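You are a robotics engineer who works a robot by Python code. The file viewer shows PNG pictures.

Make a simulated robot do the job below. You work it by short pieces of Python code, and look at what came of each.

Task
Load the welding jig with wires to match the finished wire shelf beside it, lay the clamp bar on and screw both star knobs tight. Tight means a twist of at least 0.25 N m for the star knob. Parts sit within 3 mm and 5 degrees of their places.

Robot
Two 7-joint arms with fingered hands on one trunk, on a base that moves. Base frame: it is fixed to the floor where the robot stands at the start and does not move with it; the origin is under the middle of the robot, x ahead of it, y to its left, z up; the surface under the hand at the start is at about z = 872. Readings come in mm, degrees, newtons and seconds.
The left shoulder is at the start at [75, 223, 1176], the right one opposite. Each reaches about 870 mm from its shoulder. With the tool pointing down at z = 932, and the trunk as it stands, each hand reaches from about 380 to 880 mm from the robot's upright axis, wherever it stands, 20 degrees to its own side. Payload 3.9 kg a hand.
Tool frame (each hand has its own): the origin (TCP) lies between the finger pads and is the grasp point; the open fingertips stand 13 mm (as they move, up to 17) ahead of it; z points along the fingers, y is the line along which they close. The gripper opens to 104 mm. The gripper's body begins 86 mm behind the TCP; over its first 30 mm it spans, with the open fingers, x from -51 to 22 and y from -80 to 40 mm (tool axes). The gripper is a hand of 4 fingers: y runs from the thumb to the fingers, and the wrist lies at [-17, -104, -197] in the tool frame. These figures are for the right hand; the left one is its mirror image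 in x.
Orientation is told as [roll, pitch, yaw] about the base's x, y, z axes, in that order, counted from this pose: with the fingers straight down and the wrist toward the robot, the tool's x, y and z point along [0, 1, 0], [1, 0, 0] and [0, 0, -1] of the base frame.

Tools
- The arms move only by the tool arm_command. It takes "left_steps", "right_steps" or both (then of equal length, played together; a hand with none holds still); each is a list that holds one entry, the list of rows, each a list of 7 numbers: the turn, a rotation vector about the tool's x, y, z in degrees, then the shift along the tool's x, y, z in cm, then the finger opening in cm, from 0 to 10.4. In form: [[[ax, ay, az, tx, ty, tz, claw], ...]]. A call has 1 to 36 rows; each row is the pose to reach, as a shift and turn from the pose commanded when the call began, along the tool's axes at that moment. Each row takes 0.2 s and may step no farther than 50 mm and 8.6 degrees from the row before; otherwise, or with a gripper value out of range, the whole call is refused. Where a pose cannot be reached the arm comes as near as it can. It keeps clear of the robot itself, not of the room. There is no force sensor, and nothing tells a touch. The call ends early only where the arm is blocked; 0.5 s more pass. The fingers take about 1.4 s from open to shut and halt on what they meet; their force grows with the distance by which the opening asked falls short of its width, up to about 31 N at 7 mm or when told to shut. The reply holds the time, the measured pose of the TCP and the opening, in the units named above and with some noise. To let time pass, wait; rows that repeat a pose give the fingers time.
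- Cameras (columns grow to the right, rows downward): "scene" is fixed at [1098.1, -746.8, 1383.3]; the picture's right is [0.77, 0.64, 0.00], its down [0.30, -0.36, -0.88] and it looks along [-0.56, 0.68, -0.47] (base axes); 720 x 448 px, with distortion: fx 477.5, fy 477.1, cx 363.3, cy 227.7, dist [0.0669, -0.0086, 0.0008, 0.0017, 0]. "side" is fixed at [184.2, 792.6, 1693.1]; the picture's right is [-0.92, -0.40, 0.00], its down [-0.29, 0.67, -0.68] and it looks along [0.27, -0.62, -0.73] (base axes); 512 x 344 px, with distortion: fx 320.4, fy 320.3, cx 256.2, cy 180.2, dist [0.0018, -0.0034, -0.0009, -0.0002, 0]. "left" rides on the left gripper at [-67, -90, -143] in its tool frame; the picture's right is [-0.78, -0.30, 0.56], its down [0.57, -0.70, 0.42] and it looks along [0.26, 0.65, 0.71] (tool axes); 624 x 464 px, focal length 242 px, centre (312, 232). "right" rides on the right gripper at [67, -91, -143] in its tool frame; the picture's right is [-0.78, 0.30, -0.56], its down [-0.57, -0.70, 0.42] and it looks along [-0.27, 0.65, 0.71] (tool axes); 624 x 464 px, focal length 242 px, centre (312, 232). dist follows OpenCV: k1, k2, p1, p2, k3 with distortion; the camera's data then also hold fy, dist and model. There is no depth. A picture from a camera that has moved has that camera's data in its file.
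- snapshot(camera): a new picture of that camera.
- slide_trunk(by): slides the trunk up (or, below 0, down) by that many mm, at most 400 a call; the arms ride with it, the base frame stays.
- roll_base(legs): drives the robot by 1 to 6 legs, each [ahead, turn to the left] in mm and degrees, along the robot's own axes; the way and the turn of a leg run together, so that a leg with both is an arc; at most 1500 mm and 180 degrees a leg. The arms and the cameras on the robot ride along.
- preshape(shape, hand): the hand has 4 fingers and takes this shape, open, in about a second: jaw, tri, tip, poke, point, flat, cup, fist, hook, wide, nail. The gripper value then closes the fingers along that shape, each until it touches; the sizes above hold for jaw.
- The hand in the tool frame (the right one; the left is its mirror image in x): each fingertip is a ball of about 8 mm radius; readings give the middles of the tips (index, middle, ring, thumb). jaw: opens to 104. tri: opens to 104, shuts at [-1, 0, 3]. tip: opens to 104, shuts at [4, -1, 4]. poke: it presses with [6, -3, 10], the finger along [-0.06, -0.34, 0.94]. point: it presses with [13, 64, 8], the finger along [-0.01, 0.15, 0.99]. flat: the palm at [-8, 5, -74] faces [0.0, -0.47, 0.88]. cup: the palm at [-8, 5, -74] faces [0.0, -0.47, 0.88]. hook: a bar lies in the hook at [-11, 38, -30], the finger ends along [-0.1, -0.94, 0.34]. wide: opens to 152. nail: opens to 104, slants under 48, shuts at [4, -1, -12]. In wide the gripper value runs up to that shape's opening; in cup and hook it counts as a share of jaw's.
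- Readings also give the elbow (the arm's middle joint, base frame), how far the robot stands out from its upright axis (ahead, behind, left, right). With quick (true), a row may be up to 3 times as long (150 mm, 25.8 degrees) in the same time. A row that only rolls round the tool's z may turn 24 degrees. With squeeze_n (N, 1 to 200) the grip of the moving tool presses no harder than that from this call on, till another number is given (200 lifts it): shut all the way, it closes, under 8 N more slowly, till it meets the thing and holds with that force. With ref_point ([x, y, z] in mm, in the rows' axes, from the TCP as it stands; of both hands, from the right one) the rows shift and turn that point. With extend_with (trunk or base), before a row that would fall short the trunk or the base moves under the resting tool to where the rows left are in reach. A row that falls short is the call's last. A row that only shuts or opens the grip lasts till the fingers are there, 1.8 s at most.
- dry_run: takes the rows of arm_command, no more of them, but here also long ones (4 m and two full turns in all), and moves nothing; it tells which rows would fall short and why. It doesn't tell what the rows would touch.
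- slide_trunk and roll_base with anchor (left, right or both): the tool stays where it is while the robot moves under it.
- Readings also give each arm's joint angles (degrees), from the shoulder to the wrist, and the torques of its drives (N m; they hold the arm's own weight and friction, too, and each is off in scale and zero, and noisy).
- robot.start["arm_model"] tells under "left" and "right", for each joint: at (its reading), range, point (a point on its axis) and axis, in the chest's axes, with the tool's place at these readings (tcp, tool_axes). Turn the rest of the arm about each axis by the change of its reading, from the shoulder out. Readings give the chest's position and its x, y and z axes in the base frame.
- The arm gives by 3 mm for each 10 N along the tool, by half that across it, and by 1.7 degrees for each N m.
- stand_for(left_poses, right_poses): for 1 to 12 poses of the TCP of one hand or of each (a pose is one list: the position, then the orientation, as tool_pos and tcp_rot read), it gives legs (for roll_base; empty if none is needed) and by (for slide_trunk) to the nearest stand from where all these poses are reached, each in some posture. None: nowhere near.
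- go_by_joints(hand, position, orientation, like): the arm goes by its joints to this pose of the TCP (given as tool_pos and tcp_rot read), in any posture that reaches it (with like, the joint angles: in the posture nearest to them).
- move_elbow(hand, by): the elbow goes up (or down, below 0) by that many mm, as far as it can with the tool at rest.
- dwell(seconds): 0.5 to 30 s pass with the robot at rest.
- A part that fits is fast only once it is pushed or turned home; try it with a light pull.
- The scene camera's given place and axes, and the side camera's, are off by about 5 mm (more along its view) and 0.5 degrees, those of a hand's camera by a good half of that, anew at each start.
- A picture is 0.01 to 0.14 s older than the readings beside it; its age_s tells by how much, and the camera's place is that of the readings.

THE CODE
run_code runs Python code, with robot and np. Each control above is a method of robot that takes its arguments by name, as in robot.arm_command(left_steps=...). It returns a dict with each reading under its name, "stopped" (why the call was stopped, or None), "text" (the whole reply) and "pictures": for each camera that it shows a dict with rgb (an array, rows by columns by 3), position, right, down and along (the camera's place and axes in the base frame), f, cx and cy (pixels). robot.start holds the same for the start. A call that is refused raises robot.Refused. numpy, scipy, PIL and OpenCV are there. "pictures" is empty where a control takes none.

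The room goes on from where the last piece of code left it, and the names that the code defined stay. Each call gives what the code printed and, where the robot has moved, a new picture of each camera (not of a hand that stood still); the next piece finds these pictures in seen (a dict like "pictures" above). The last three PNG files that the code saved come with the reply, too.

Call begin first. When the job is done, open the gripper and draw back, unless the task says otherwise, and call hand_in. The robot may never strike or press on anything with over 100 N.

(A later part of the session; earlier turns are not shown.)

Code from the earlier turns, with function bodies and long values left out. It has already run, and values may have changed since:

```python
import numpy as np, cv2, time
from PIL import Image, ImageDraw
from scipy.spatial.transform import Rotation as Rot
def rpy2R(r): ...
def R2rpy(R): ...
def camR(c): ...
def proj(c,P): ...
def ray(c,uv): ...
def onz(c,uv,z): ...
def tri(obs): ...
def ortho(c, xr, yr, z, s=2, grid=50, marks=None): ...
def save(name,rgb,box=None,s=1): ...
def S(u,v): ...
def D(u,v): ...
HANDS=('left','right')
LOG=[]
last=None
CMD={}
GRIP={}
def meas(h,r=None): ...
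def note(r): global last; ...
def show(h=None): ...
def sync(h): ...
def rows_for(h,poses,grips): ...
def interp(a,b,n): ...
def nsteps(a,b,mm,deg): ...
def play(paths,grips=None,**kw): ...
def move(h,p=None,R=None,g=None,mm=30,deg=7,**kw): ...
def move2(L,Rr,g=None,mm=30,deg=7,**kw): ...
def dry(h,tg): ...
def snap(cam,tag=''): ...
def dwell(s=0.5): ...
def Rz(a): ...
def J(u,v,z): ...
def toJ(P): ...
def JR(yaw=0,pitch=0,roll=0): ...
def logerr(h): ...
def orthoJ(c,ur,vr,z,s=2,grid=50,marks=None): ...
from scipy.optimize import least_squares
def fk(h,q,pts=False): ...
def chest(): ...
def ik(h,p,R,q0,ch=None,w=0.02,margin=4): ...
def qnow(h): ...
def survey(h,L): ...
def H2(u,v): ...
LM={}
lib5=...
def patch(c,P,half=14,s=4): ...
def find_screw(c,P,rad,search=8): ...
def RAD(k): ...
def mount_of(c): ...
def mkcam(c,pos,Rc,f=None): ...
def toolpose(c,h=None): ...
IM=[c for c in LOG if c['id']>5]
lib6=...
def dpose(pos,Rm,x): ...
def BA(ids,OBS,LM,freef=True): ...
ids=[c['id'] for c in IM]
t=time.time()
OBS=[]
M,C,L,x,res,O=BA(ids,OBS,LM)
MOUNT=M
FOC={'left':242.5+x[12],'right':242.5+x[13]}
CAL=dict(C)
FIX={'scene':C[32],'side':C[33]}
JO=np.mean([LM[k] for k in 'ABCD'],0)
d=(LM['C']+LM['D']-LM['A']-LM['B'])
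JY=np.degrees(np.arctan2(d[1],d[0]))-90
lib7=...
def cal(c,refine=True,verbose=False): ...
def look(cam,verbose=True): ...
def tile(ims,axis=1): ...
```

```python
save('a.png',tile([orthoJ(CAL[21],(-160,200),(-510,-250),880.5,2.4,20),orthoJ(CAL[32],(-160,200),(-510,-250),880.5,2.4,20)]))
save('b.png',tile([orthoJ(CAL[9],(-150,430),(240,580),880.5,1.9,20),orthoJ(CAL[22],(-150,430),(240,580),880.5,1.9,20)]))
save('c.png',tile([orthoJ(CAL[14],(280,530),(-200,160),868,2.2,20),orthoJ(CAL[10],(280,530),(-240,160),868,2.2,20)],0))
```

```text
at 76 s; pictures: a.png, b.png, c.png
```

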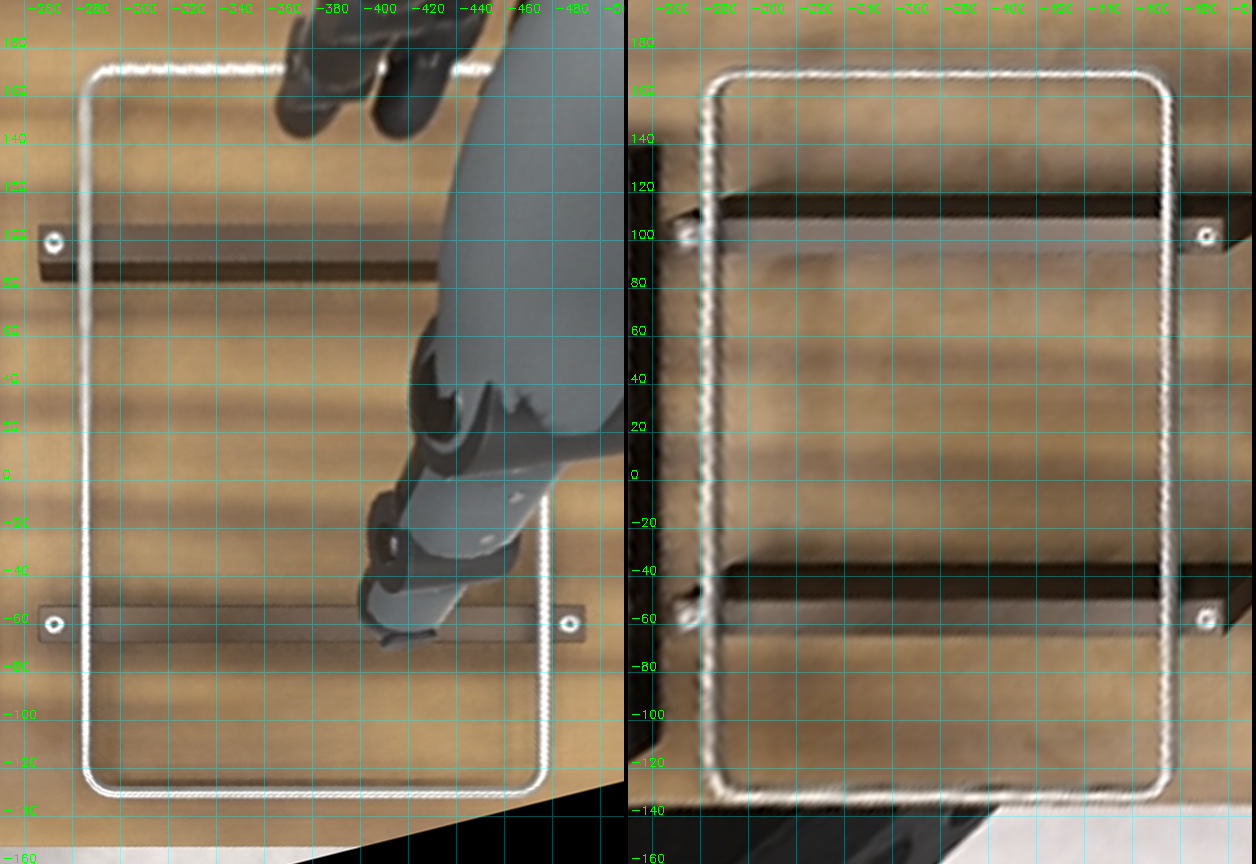

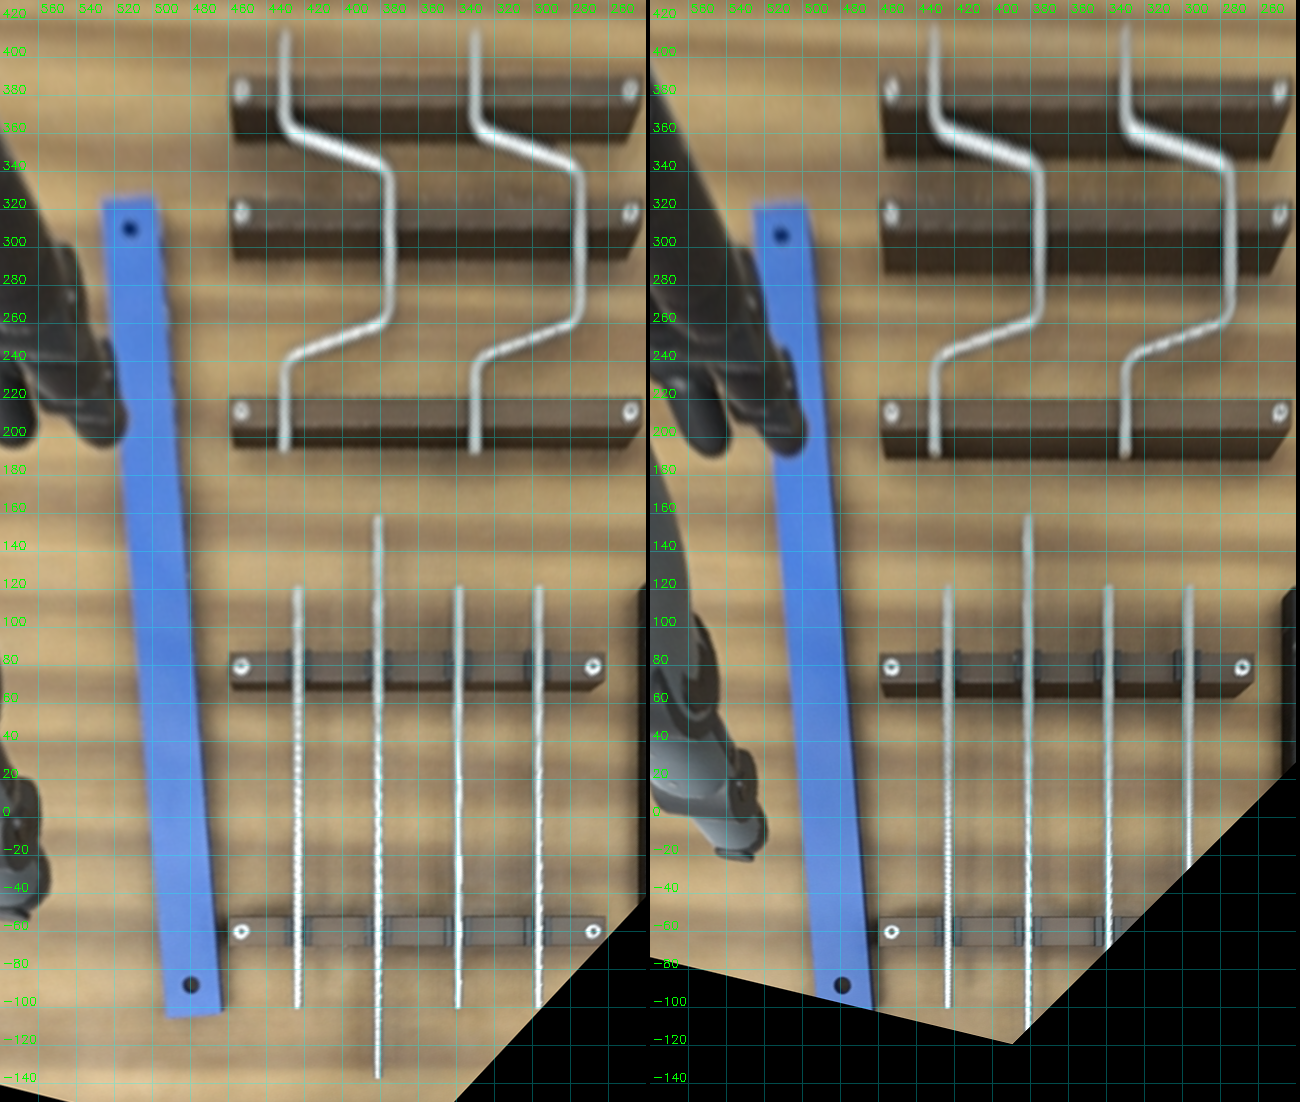

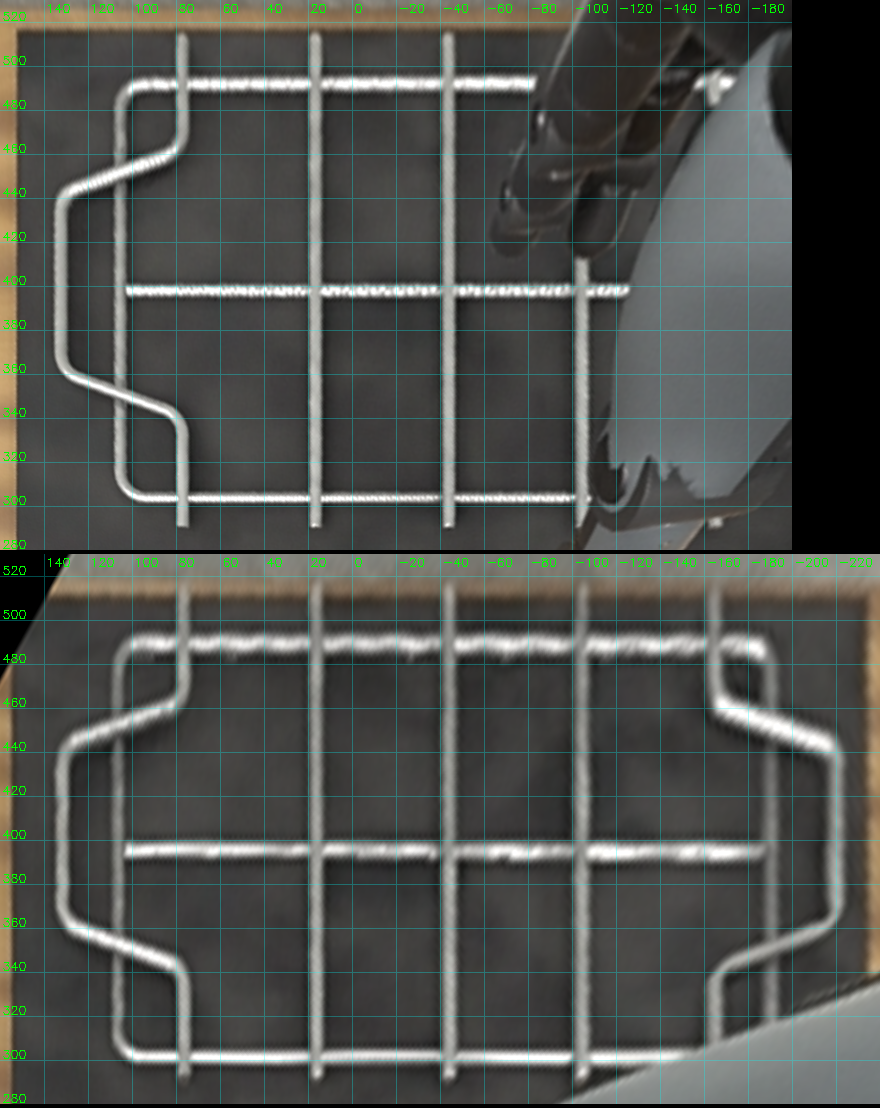

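```python
def crop(c,P,half=30,s=6,marks=None,lines=None):
    uv=proj(c,P); u0,v0=int(round(uv[0]))-half,int(round(uv[1]))-half
    im=np.array(Image.fromarray(c['rgb']).crop((u0,v0,u0+2*half,v0+2*half)).resize((2*half*s,2*half*s),Image.BICUBIC))
    T=lambda q:(proj(c,q)-[u0,v0]+.5)*s-.5
    if lines is not None:
        for Ln in lines:
            q=T(np.array(Ln))
            if np.isfinite(q).all(): cv2.polylines(im,[np.round(q*8).astype(np.int32)],False,(0,255,0),1,cv2.LINE_AA,3)
    if marks is not None:
        for m in marks:
            q=T(m)
            if np.isfinite(q).all(): cv2.drawMarker(im,tuple(int(round(a)) for a in q),(255,0,255),0,9,1)
    cv2.putText(im,'%s (%d,%d)'%(c.get('id'),u0,v0),(3,14),0,0.5,(0,255,255),1)
    return im
def Js(P): P=np.asarray(P,float); return JO+P@Rz(JY).T
def rect(u0,u1,v0,v1,z): return Js([[u0,v0,z],[u1,v0,z],[u1,v1,z],[u0,v1,z],[u0,v0,z]])
def circ(u,v,r,z): a=np.linspace(0,2*np.pi,25); return Js(np.c_[u+r*np.cos(a),v+r*np.sin(a),a*0+z])
def sweep(ur,vr,zs,ids,s=3):
    out=[]
    for z in zs:
        G=[]
        for i in ids:
            g=orthoJ(CAL[i],ur,vr,z,s,0).astype(np.float32).sum(2); g=np.log(g+60); gx=cv2.Sobel(g,cv2.CV_32F,1,0);gy=cv2.Sobel(g,cv2.CV_32F,0,1)
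            m=np.r_[np.abs(gx).ravel(),np.abs(gy).ravel()]; m=m-m.mean(); G.append(m/np.linalg.norm(m))
        G=np.array(G); Cc=G@G.T; out.append((Cc.sum()-len(ids))/len(ids)/(len(ids)-1))
    return np.array(out)
zs=np.arange(880,935,1.)
for n,ur,vr,ids_ in [('post',(-31,-17),(165,185),[10,11,27,29,31,28]),('post2',(17,31),(-185,-165),[6,7,21,18]),('stopledge',(-78,-58),(141,152),[10,11,27,29,28]),('stoptop',(-78,-58),(153,163),[10,11,27,29,28]),('spacer',(-15,15),(190,220),[10,11,27,29,31,28]),('stud',(-5,5),(200,210),[10,11,27,29,31,28]),('centre',(-12,12),(95,115),[8,10,11,29,30]),('comb',(-112,-101),(0,120),[8,10,19,27,30]),('ledge',(-93,-86),(0,120),[8,10,19,27,30])]:
    sv=sweep(ur,vr,zs,ids_); pk=[i for i in range(1,len(zs)-1) if sv[i]>sv[i-1] and sv[i]>sv[i+1] and sv[i]>0.5*sv.max()]
    print(n,[(zs[i],round(sv[i],2)) for i in pk])
save('a.png',tile([tile([crop(CAL[i],J(0,195,900),40,5) for i in (10,11,19)]),tile([crop(CAL[i],J(0,-195,900),40,5) for i in (6,21,32)])],0))
save('b.png',tile([tile([crop(CAL[i],J(-90,-135,890),40,5) for i in (6,18,32)]),tile([crop(CAL[i],J(90,-135,890),40,5) for i in (6,21,32)])],0))
```

```text
post [(np.float64(893.0), np.float32(0.79))]
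post2 [(np.float64(893.0), np.float32(0.44))]
stopledge [(np.float64(889.0), np.float32(0.64))]
stoptop [(np.float64(884.0), np.float32(0.34)), (np.float64(896.0), np.float32(0.48))]
spacer [(np.float64(898.0), np.float32(0.48))]
stud [(np.float64(920.0), np.float32(0.24))]
centre [(np.float64(889.0), np.float32(0.34))]
comb [(np.float64(900.0), np.float32(0.43))]
ledge [(np.float64(887.0), np.float32(0.74))]
at 76 s; pictures: a.png, b.png
```

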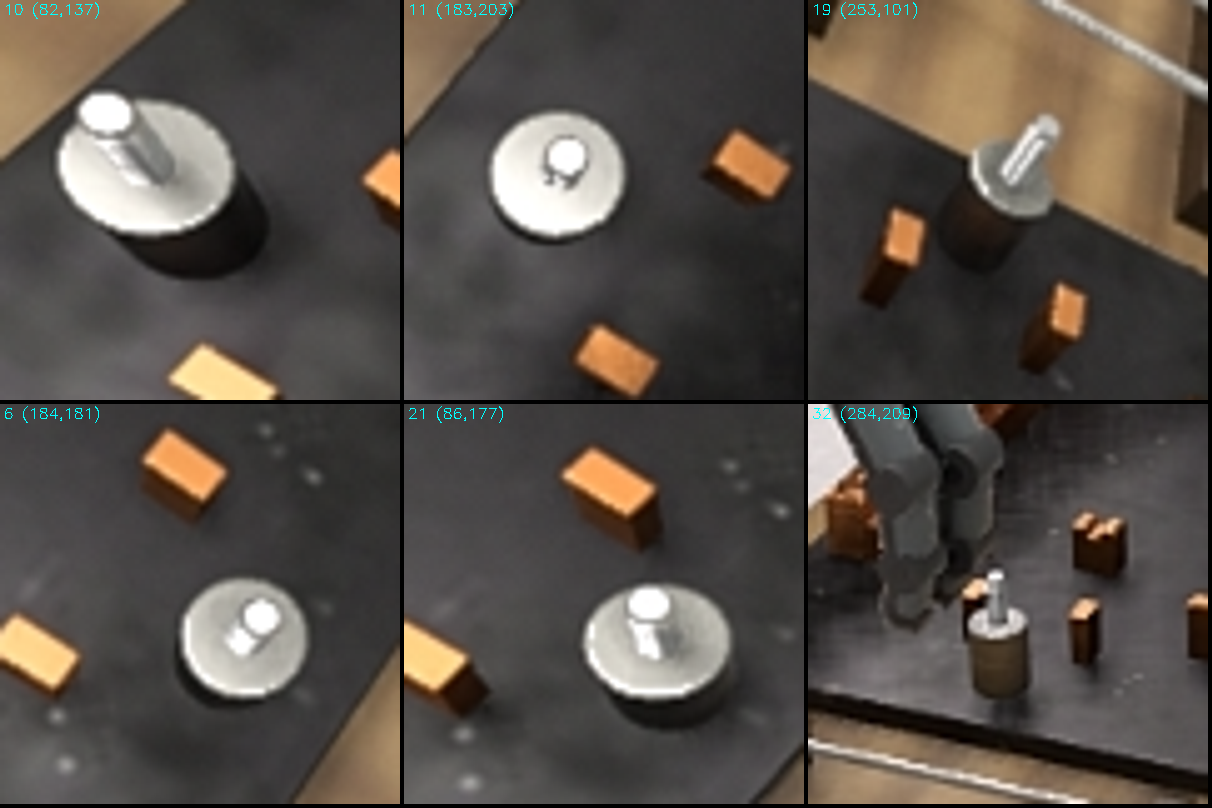

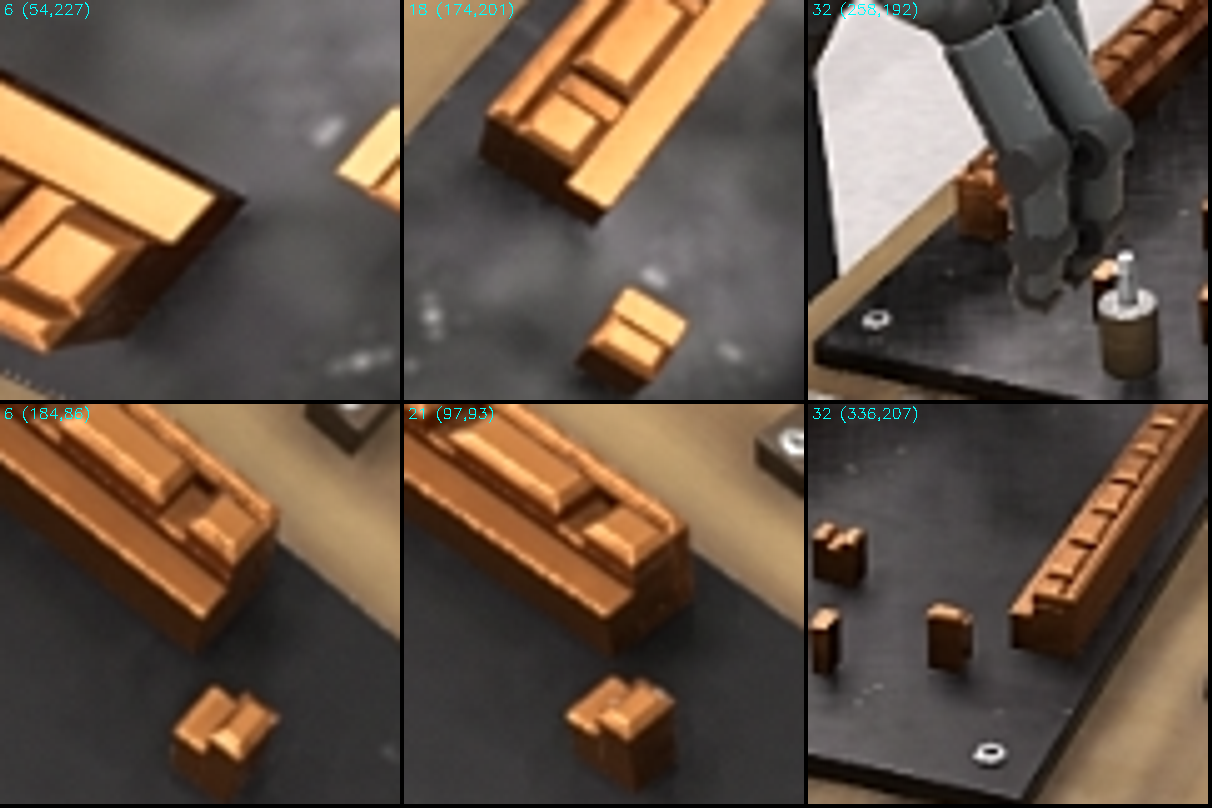

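```python
def CP(i,u0,v0,x,y,s=5): return (CAL[i],(u0+(x+.5)/s-.5,v0+(y+.5)/s-.5))
print('stud+',toJ(tri([CP(10,82,137,106,113),CP(11,183,203,566-404,156),CP(19,253,101,1047-808,125)])[0]))
print('spacer+',toJ(tri([CP(10,82,137,146,166),CP(11,183,203,558-404,175),CP(19,253,101,1011-808,177)])[0]))
print('stud-',toJ(tri([CP(6,184,181,261,617-404),CP(21,86,177,648-404,606-404),CP(32,284,209,996-808,574-404)])[0]))
print('spacer-',toJ(tri([CP(6,184,181,245,638-404),CP(21,86,177,657-404,641-404),CP(32,284,209,998-808,622-404)])[0]))
move('left',J(60,300,1060),JR(0,0))
tg=(np.array([680,-420,1200.]),rpy2R([0,0,52])); print(dry('right',[tg]))
move('right',*tg)
def toolview(c,h,xoff=0,yr=(-90,70),zr=(-120,30),s=3,pose=None,tips=None):
    p,R=pose or CMD[h]
    ys=np.arange(yr[0],yr[1],1/s); zs=np.arange(zr[0],zr[1],1/s); Y,Z=np.meshgrid(ys,zs)
    W=p+np.stack([Y*0+xoff,Y,Z],-1)@R.T; uv=np.nan_to_num(proj(c,W),nan=-10).astype(np.float32)
    im=np.ascontiguousarray(cv2.remap(c['rgb'],uv[...,0],uv[...,1],cv2.INTER_CUBIC)); im=(255*(im/255.)**0.7).astype(np.uint8); ov=im.copy()
    for y in range(-200,200,20):
        a=int((y-yr[0])*s); cv2.line(ov,(a,0),(a,2000),(0,255,255),1); cv2.putText(im,str(y),(a,12),0,.35,(255,0,0),1)
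        a=int((y-zr[0])*s); cv2.line(ov,(0,a),(2000,a),(0,255,255),1); cv2.putText(im,str(y),(0,a),0,.35,(255,0,0),1)
    return cv2.addWeighted(im,.8,ov,.2,0)
ims=[]
for shp in ('jaw','tri','nail'):
    note(robot.preshape(shape=shp,hand='right')); row=[]
    for g in (25,5):
        play({'right':[CMD['right']]*3},{'right':g}); print(shp,g,last['right_gripper_width'],last['right_fingertips'])
        c=look('scene'); row.append(toolview(c,'right')); snap('right',shp+str(g))
    ims.append(tile(row,0))
save('a.png',tile(ims))
```

```text
stud+ [ -0.1  205.04 920.11]
spacer+ [ -0.36 204.93 898.94]
stud- [   0.11 -205.3   920.  ]
spacer- [   0.03 -205.15  898.23]
every row is in reach
right fingertips at the last pose, as now bent (base frame): [[707.0, -366.0, 1197.0], [726.0, -379.0, 1196.0], [745.0, -394.0, 1200.0], [643.0, -467.0, 1199.0]]
jaw 25 24.3 [[9.0, 19.8, 4.4], [-11.5, 20.1, 4.0], [-31.2, 21.1, -0.4], [0.3, -21.0, 3.1]]
jaw 5 4.3 [[7.9, 10.5, 3.3], [-11.0, 10.1, 4.1], [-30.3, 10.2, 0.5], [-0.1, -10.6, 3.2]]
tri 25 24.7 [[8.3, 20.0, 3.9], [-11.3, 21.0, 4.0], [-29.5, -7.6, -53.2], [0.2, -21.2, 2.5]]
tri 5 4.6 [[7.5, 10.5, 3.7], [-11.0, 10.3, 4.5], [-29.9, -6.8, -54.1], [0.4, -10.8, 3.3]]
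nail 25 25.7 [[8.9, 19.2, -11.3], [-11.0, -3.1, -45.0], [-29.9, -6.8, -54.1], [0.5, -21.4, -12.2]]
nail 5 5.2 [[7.9, 9.3, -12.8], [-11.0, -3.9, -46.1], [-29.9, -6.8, -54.1], [0.1, -11.9, -12.3]]
at 94 s; pictures: scene, right, left, side, a.png
```

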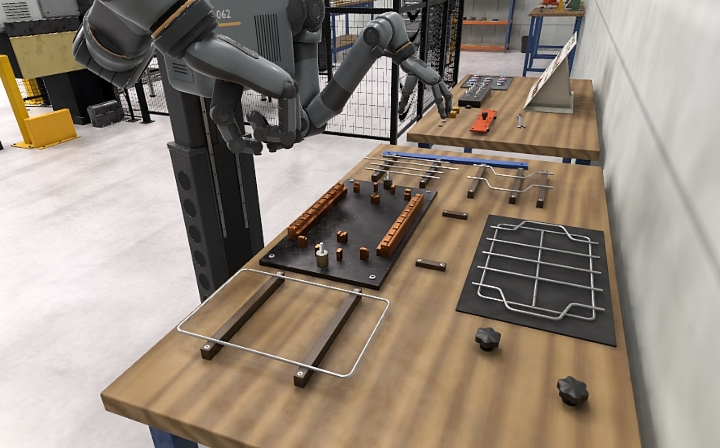

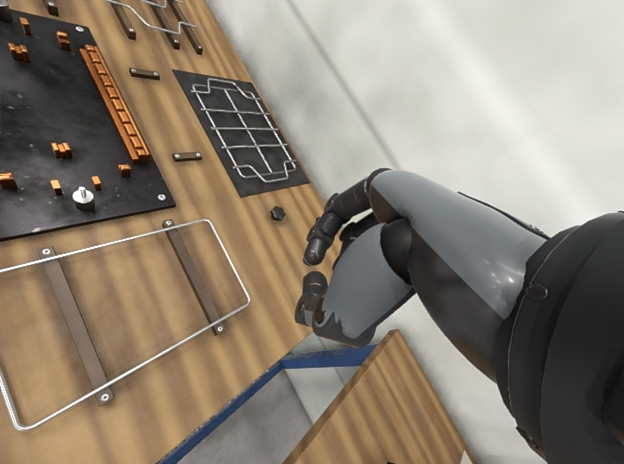

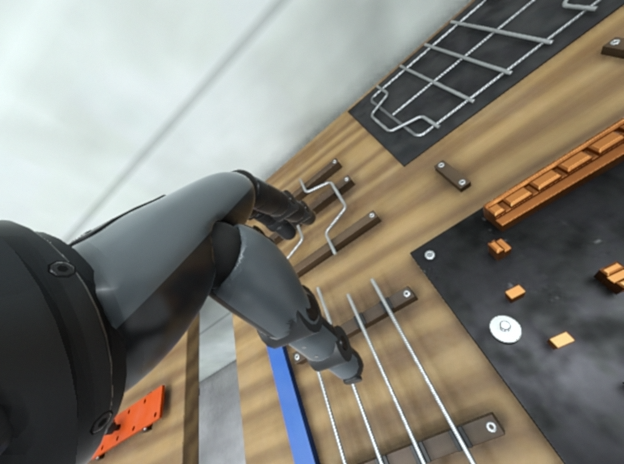

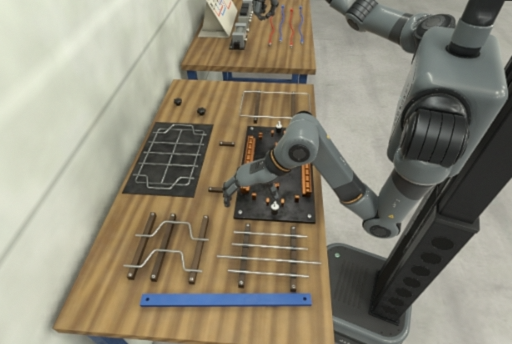

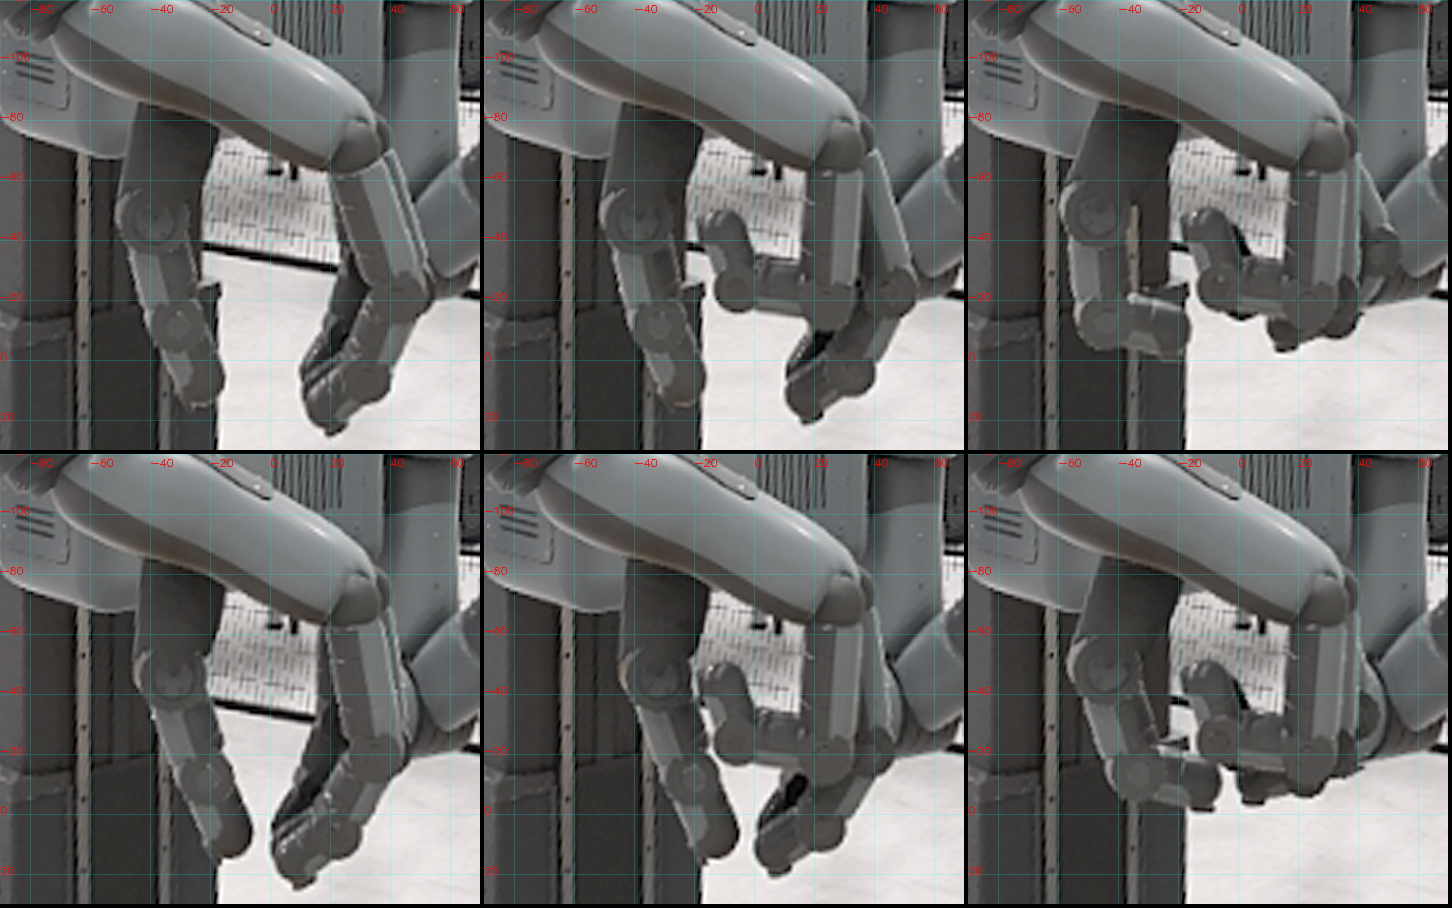

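```python
note(robot.preshape(shape='tri',hand='right')); GRIP['right']=104
note(robot.preshape(shape='tri',hand='left')); GRIP['left']=104
move('right',np.array([520,-380,1150.]),rpy2R([0,0,20]),g=25)
move('left',g=25)
q,e,el=ik('right',np.array([230,-520,900.]),rpy2R([0,-10,60]),qnow('right')); print(q,e,el,toJ([230,-520,900]))
c=look('scene'); c2=look('side')
def boxlines(x0,x1,y0,y1,z0,z1):
    L=[[[x0,y0,z],[x1,y0,z],[x1,y1,z],[x0,y1,z],[x0,y0,z]] for z in (z0,z1)]
    L+=[[[x,y,z0],[x,y,z1]] for x in (x0,x1) for y in (y0,y1)]
    return [np.array(l,float) for l in L]
def draw(c,lines,s=2,col=(0,255,0),im=None):
    if im is None: im=np.array(Image.fromarray(c['rgb']).resize((c['rgb'].shape[1]*s,c['rgb'].shape[0]*s),Image.BICUBIC))
    for Ln in lines:
        Ln=np.concatenate([np.linspace(Ln[i],Ln[i+1],8) for i in range(len(Ln)-1)])
        q=(proj(c,Ln)+.5)*s-.5; q=q[np.isfinite(q).all(1)]
        if len(q)>1: cv2.polylines(im,[np.round(np.clip(q,-5000,5000)*8).astype(np.int32)],False,col,1,cv2.LINE_AA,3)
    return im
B=boxlines(-100,130,-130,130,1050,1400)+boxlines(-200,-50,-90,90,200,850)+boxlines(-235,235,-200,200,50,200)
save('a.png',draw(c,B)); save('b.png',draw(c2,B)); save('c.png',draw(CAL[18],B))
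```

```text
[ -29.31   30.78   45.78  101.42   90.81 -102.75  -88.75] 0.014435870291887896 [ -57.06 -382.33 1085.29] [-380.28 -425.67  900.  ]
at 101 s; pictures: scene, right, left, side, a.png, b.png, c.png
```

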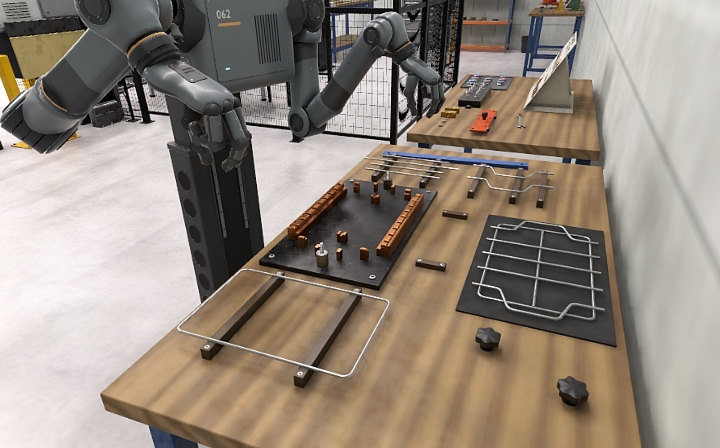

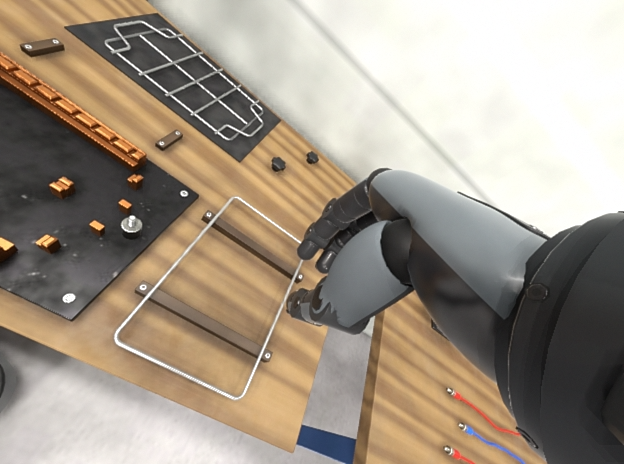

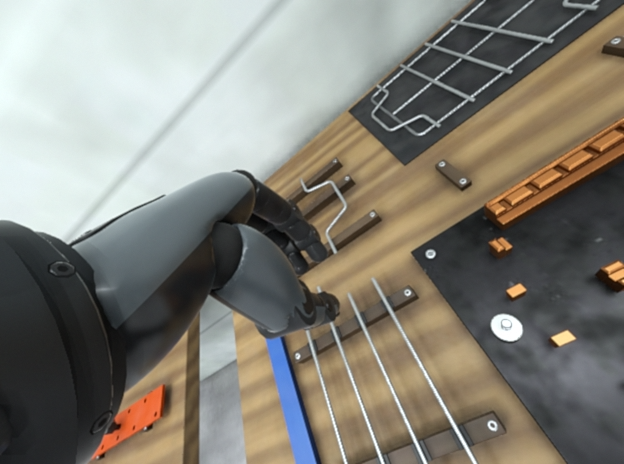

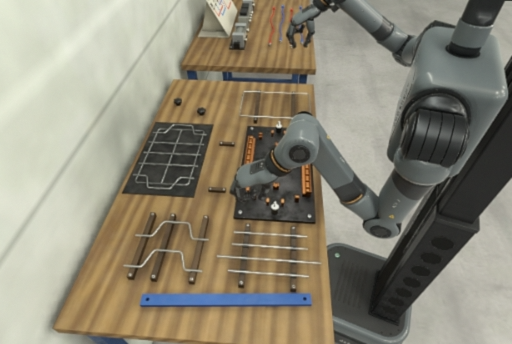

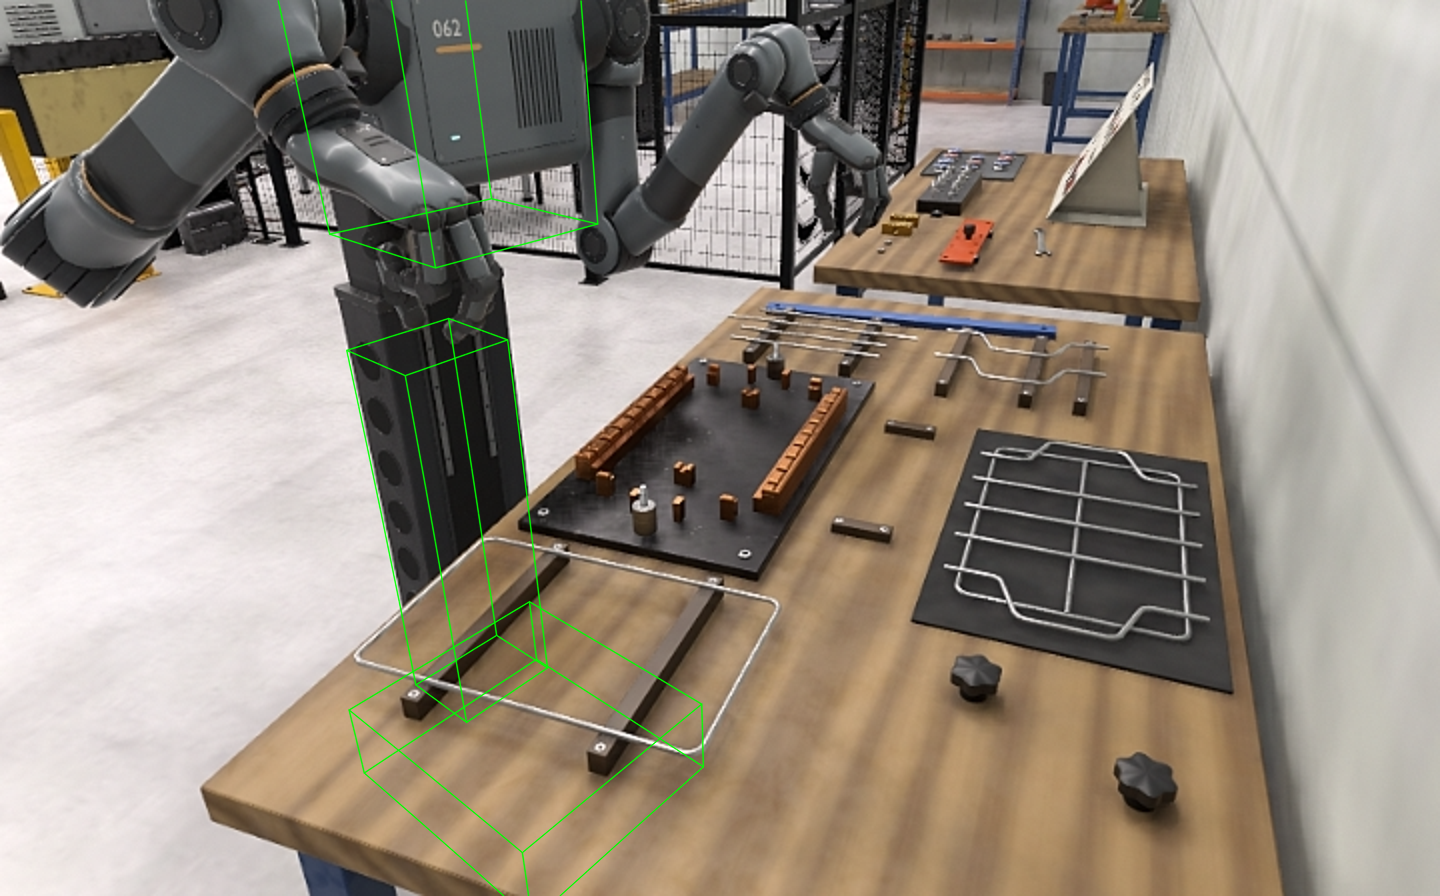

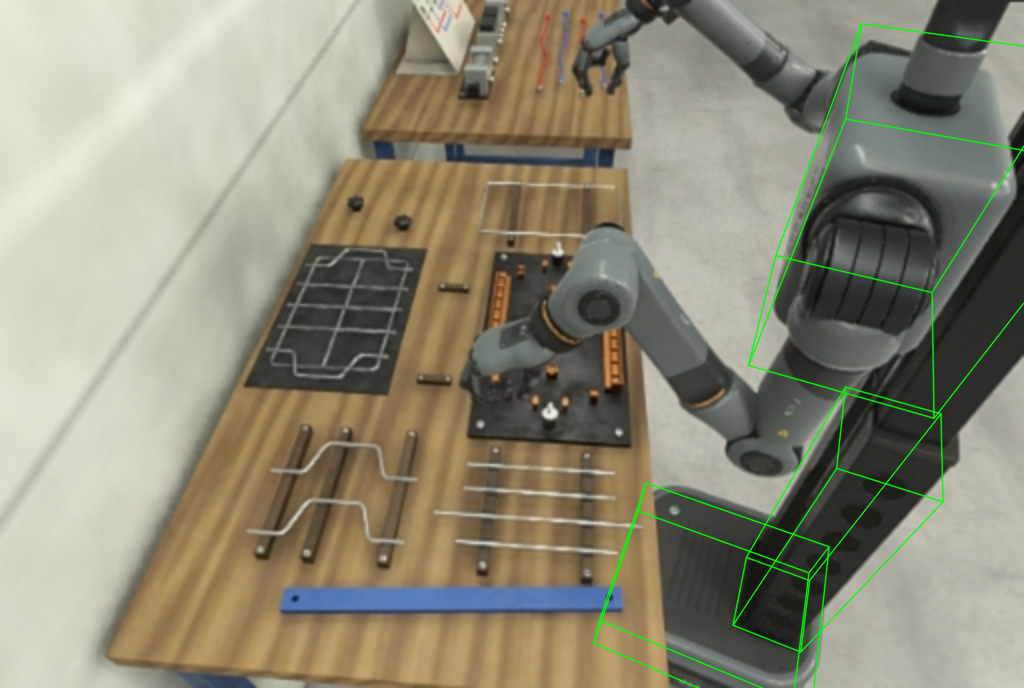

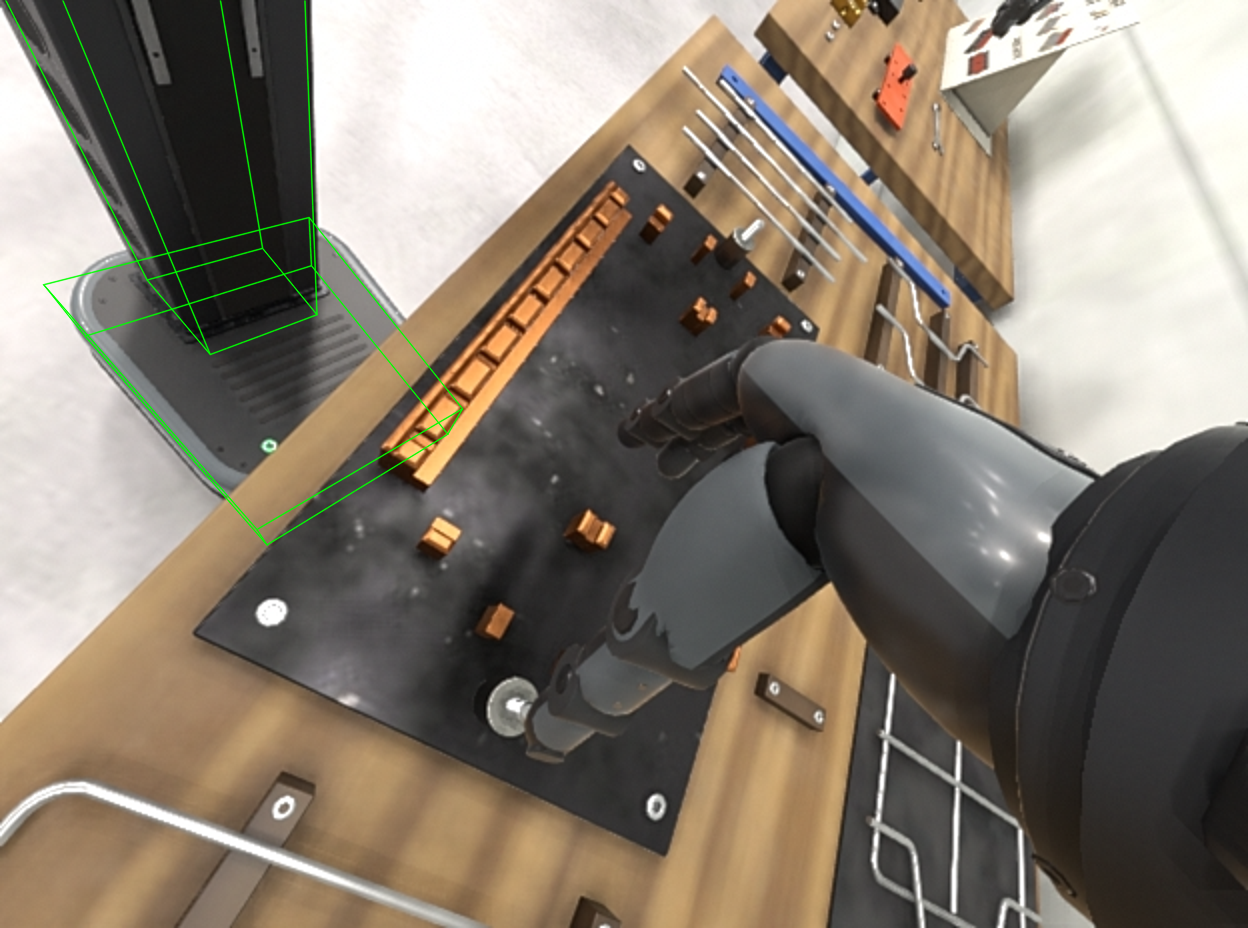

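```python
t1=(J(-330,-430,1050),JR(20,-10)); t2=(J(-360,-430,860),JR(20,-10))
print(dry('right',[t1,t2]))
move('right',*t1); move('right',*t2); show('right'); c=look('right')
save('a.png',draw(c,boxlines(-235,235,-200,200,50,240)))
```

```text
every row is in reach
right fingertips at the last pose, as now bent (base frame): [[261.0, -498.0, 859.0], [273.0, -513.0, 859.0], [257.0, -551.0, 912.0], [236.0, -531.0, 853.0]]
right pos [ 250.  -516.6  861.1] rot [0.1, -10.0, 38.8] w 22.7 q [-30.   21.6  45.2 104.3  82.8 -87.9 -78.5] elb [ -65.3 -338.7 1065.3]
img 48 right screws [] corr [0. 0. 0. 0. 0. 0.] true-cmd(J) [-0.13  0.54  0.55] [ 0.05  0.02 -0.03]
at 105 s; pictures: scene, right, side, a.png
```

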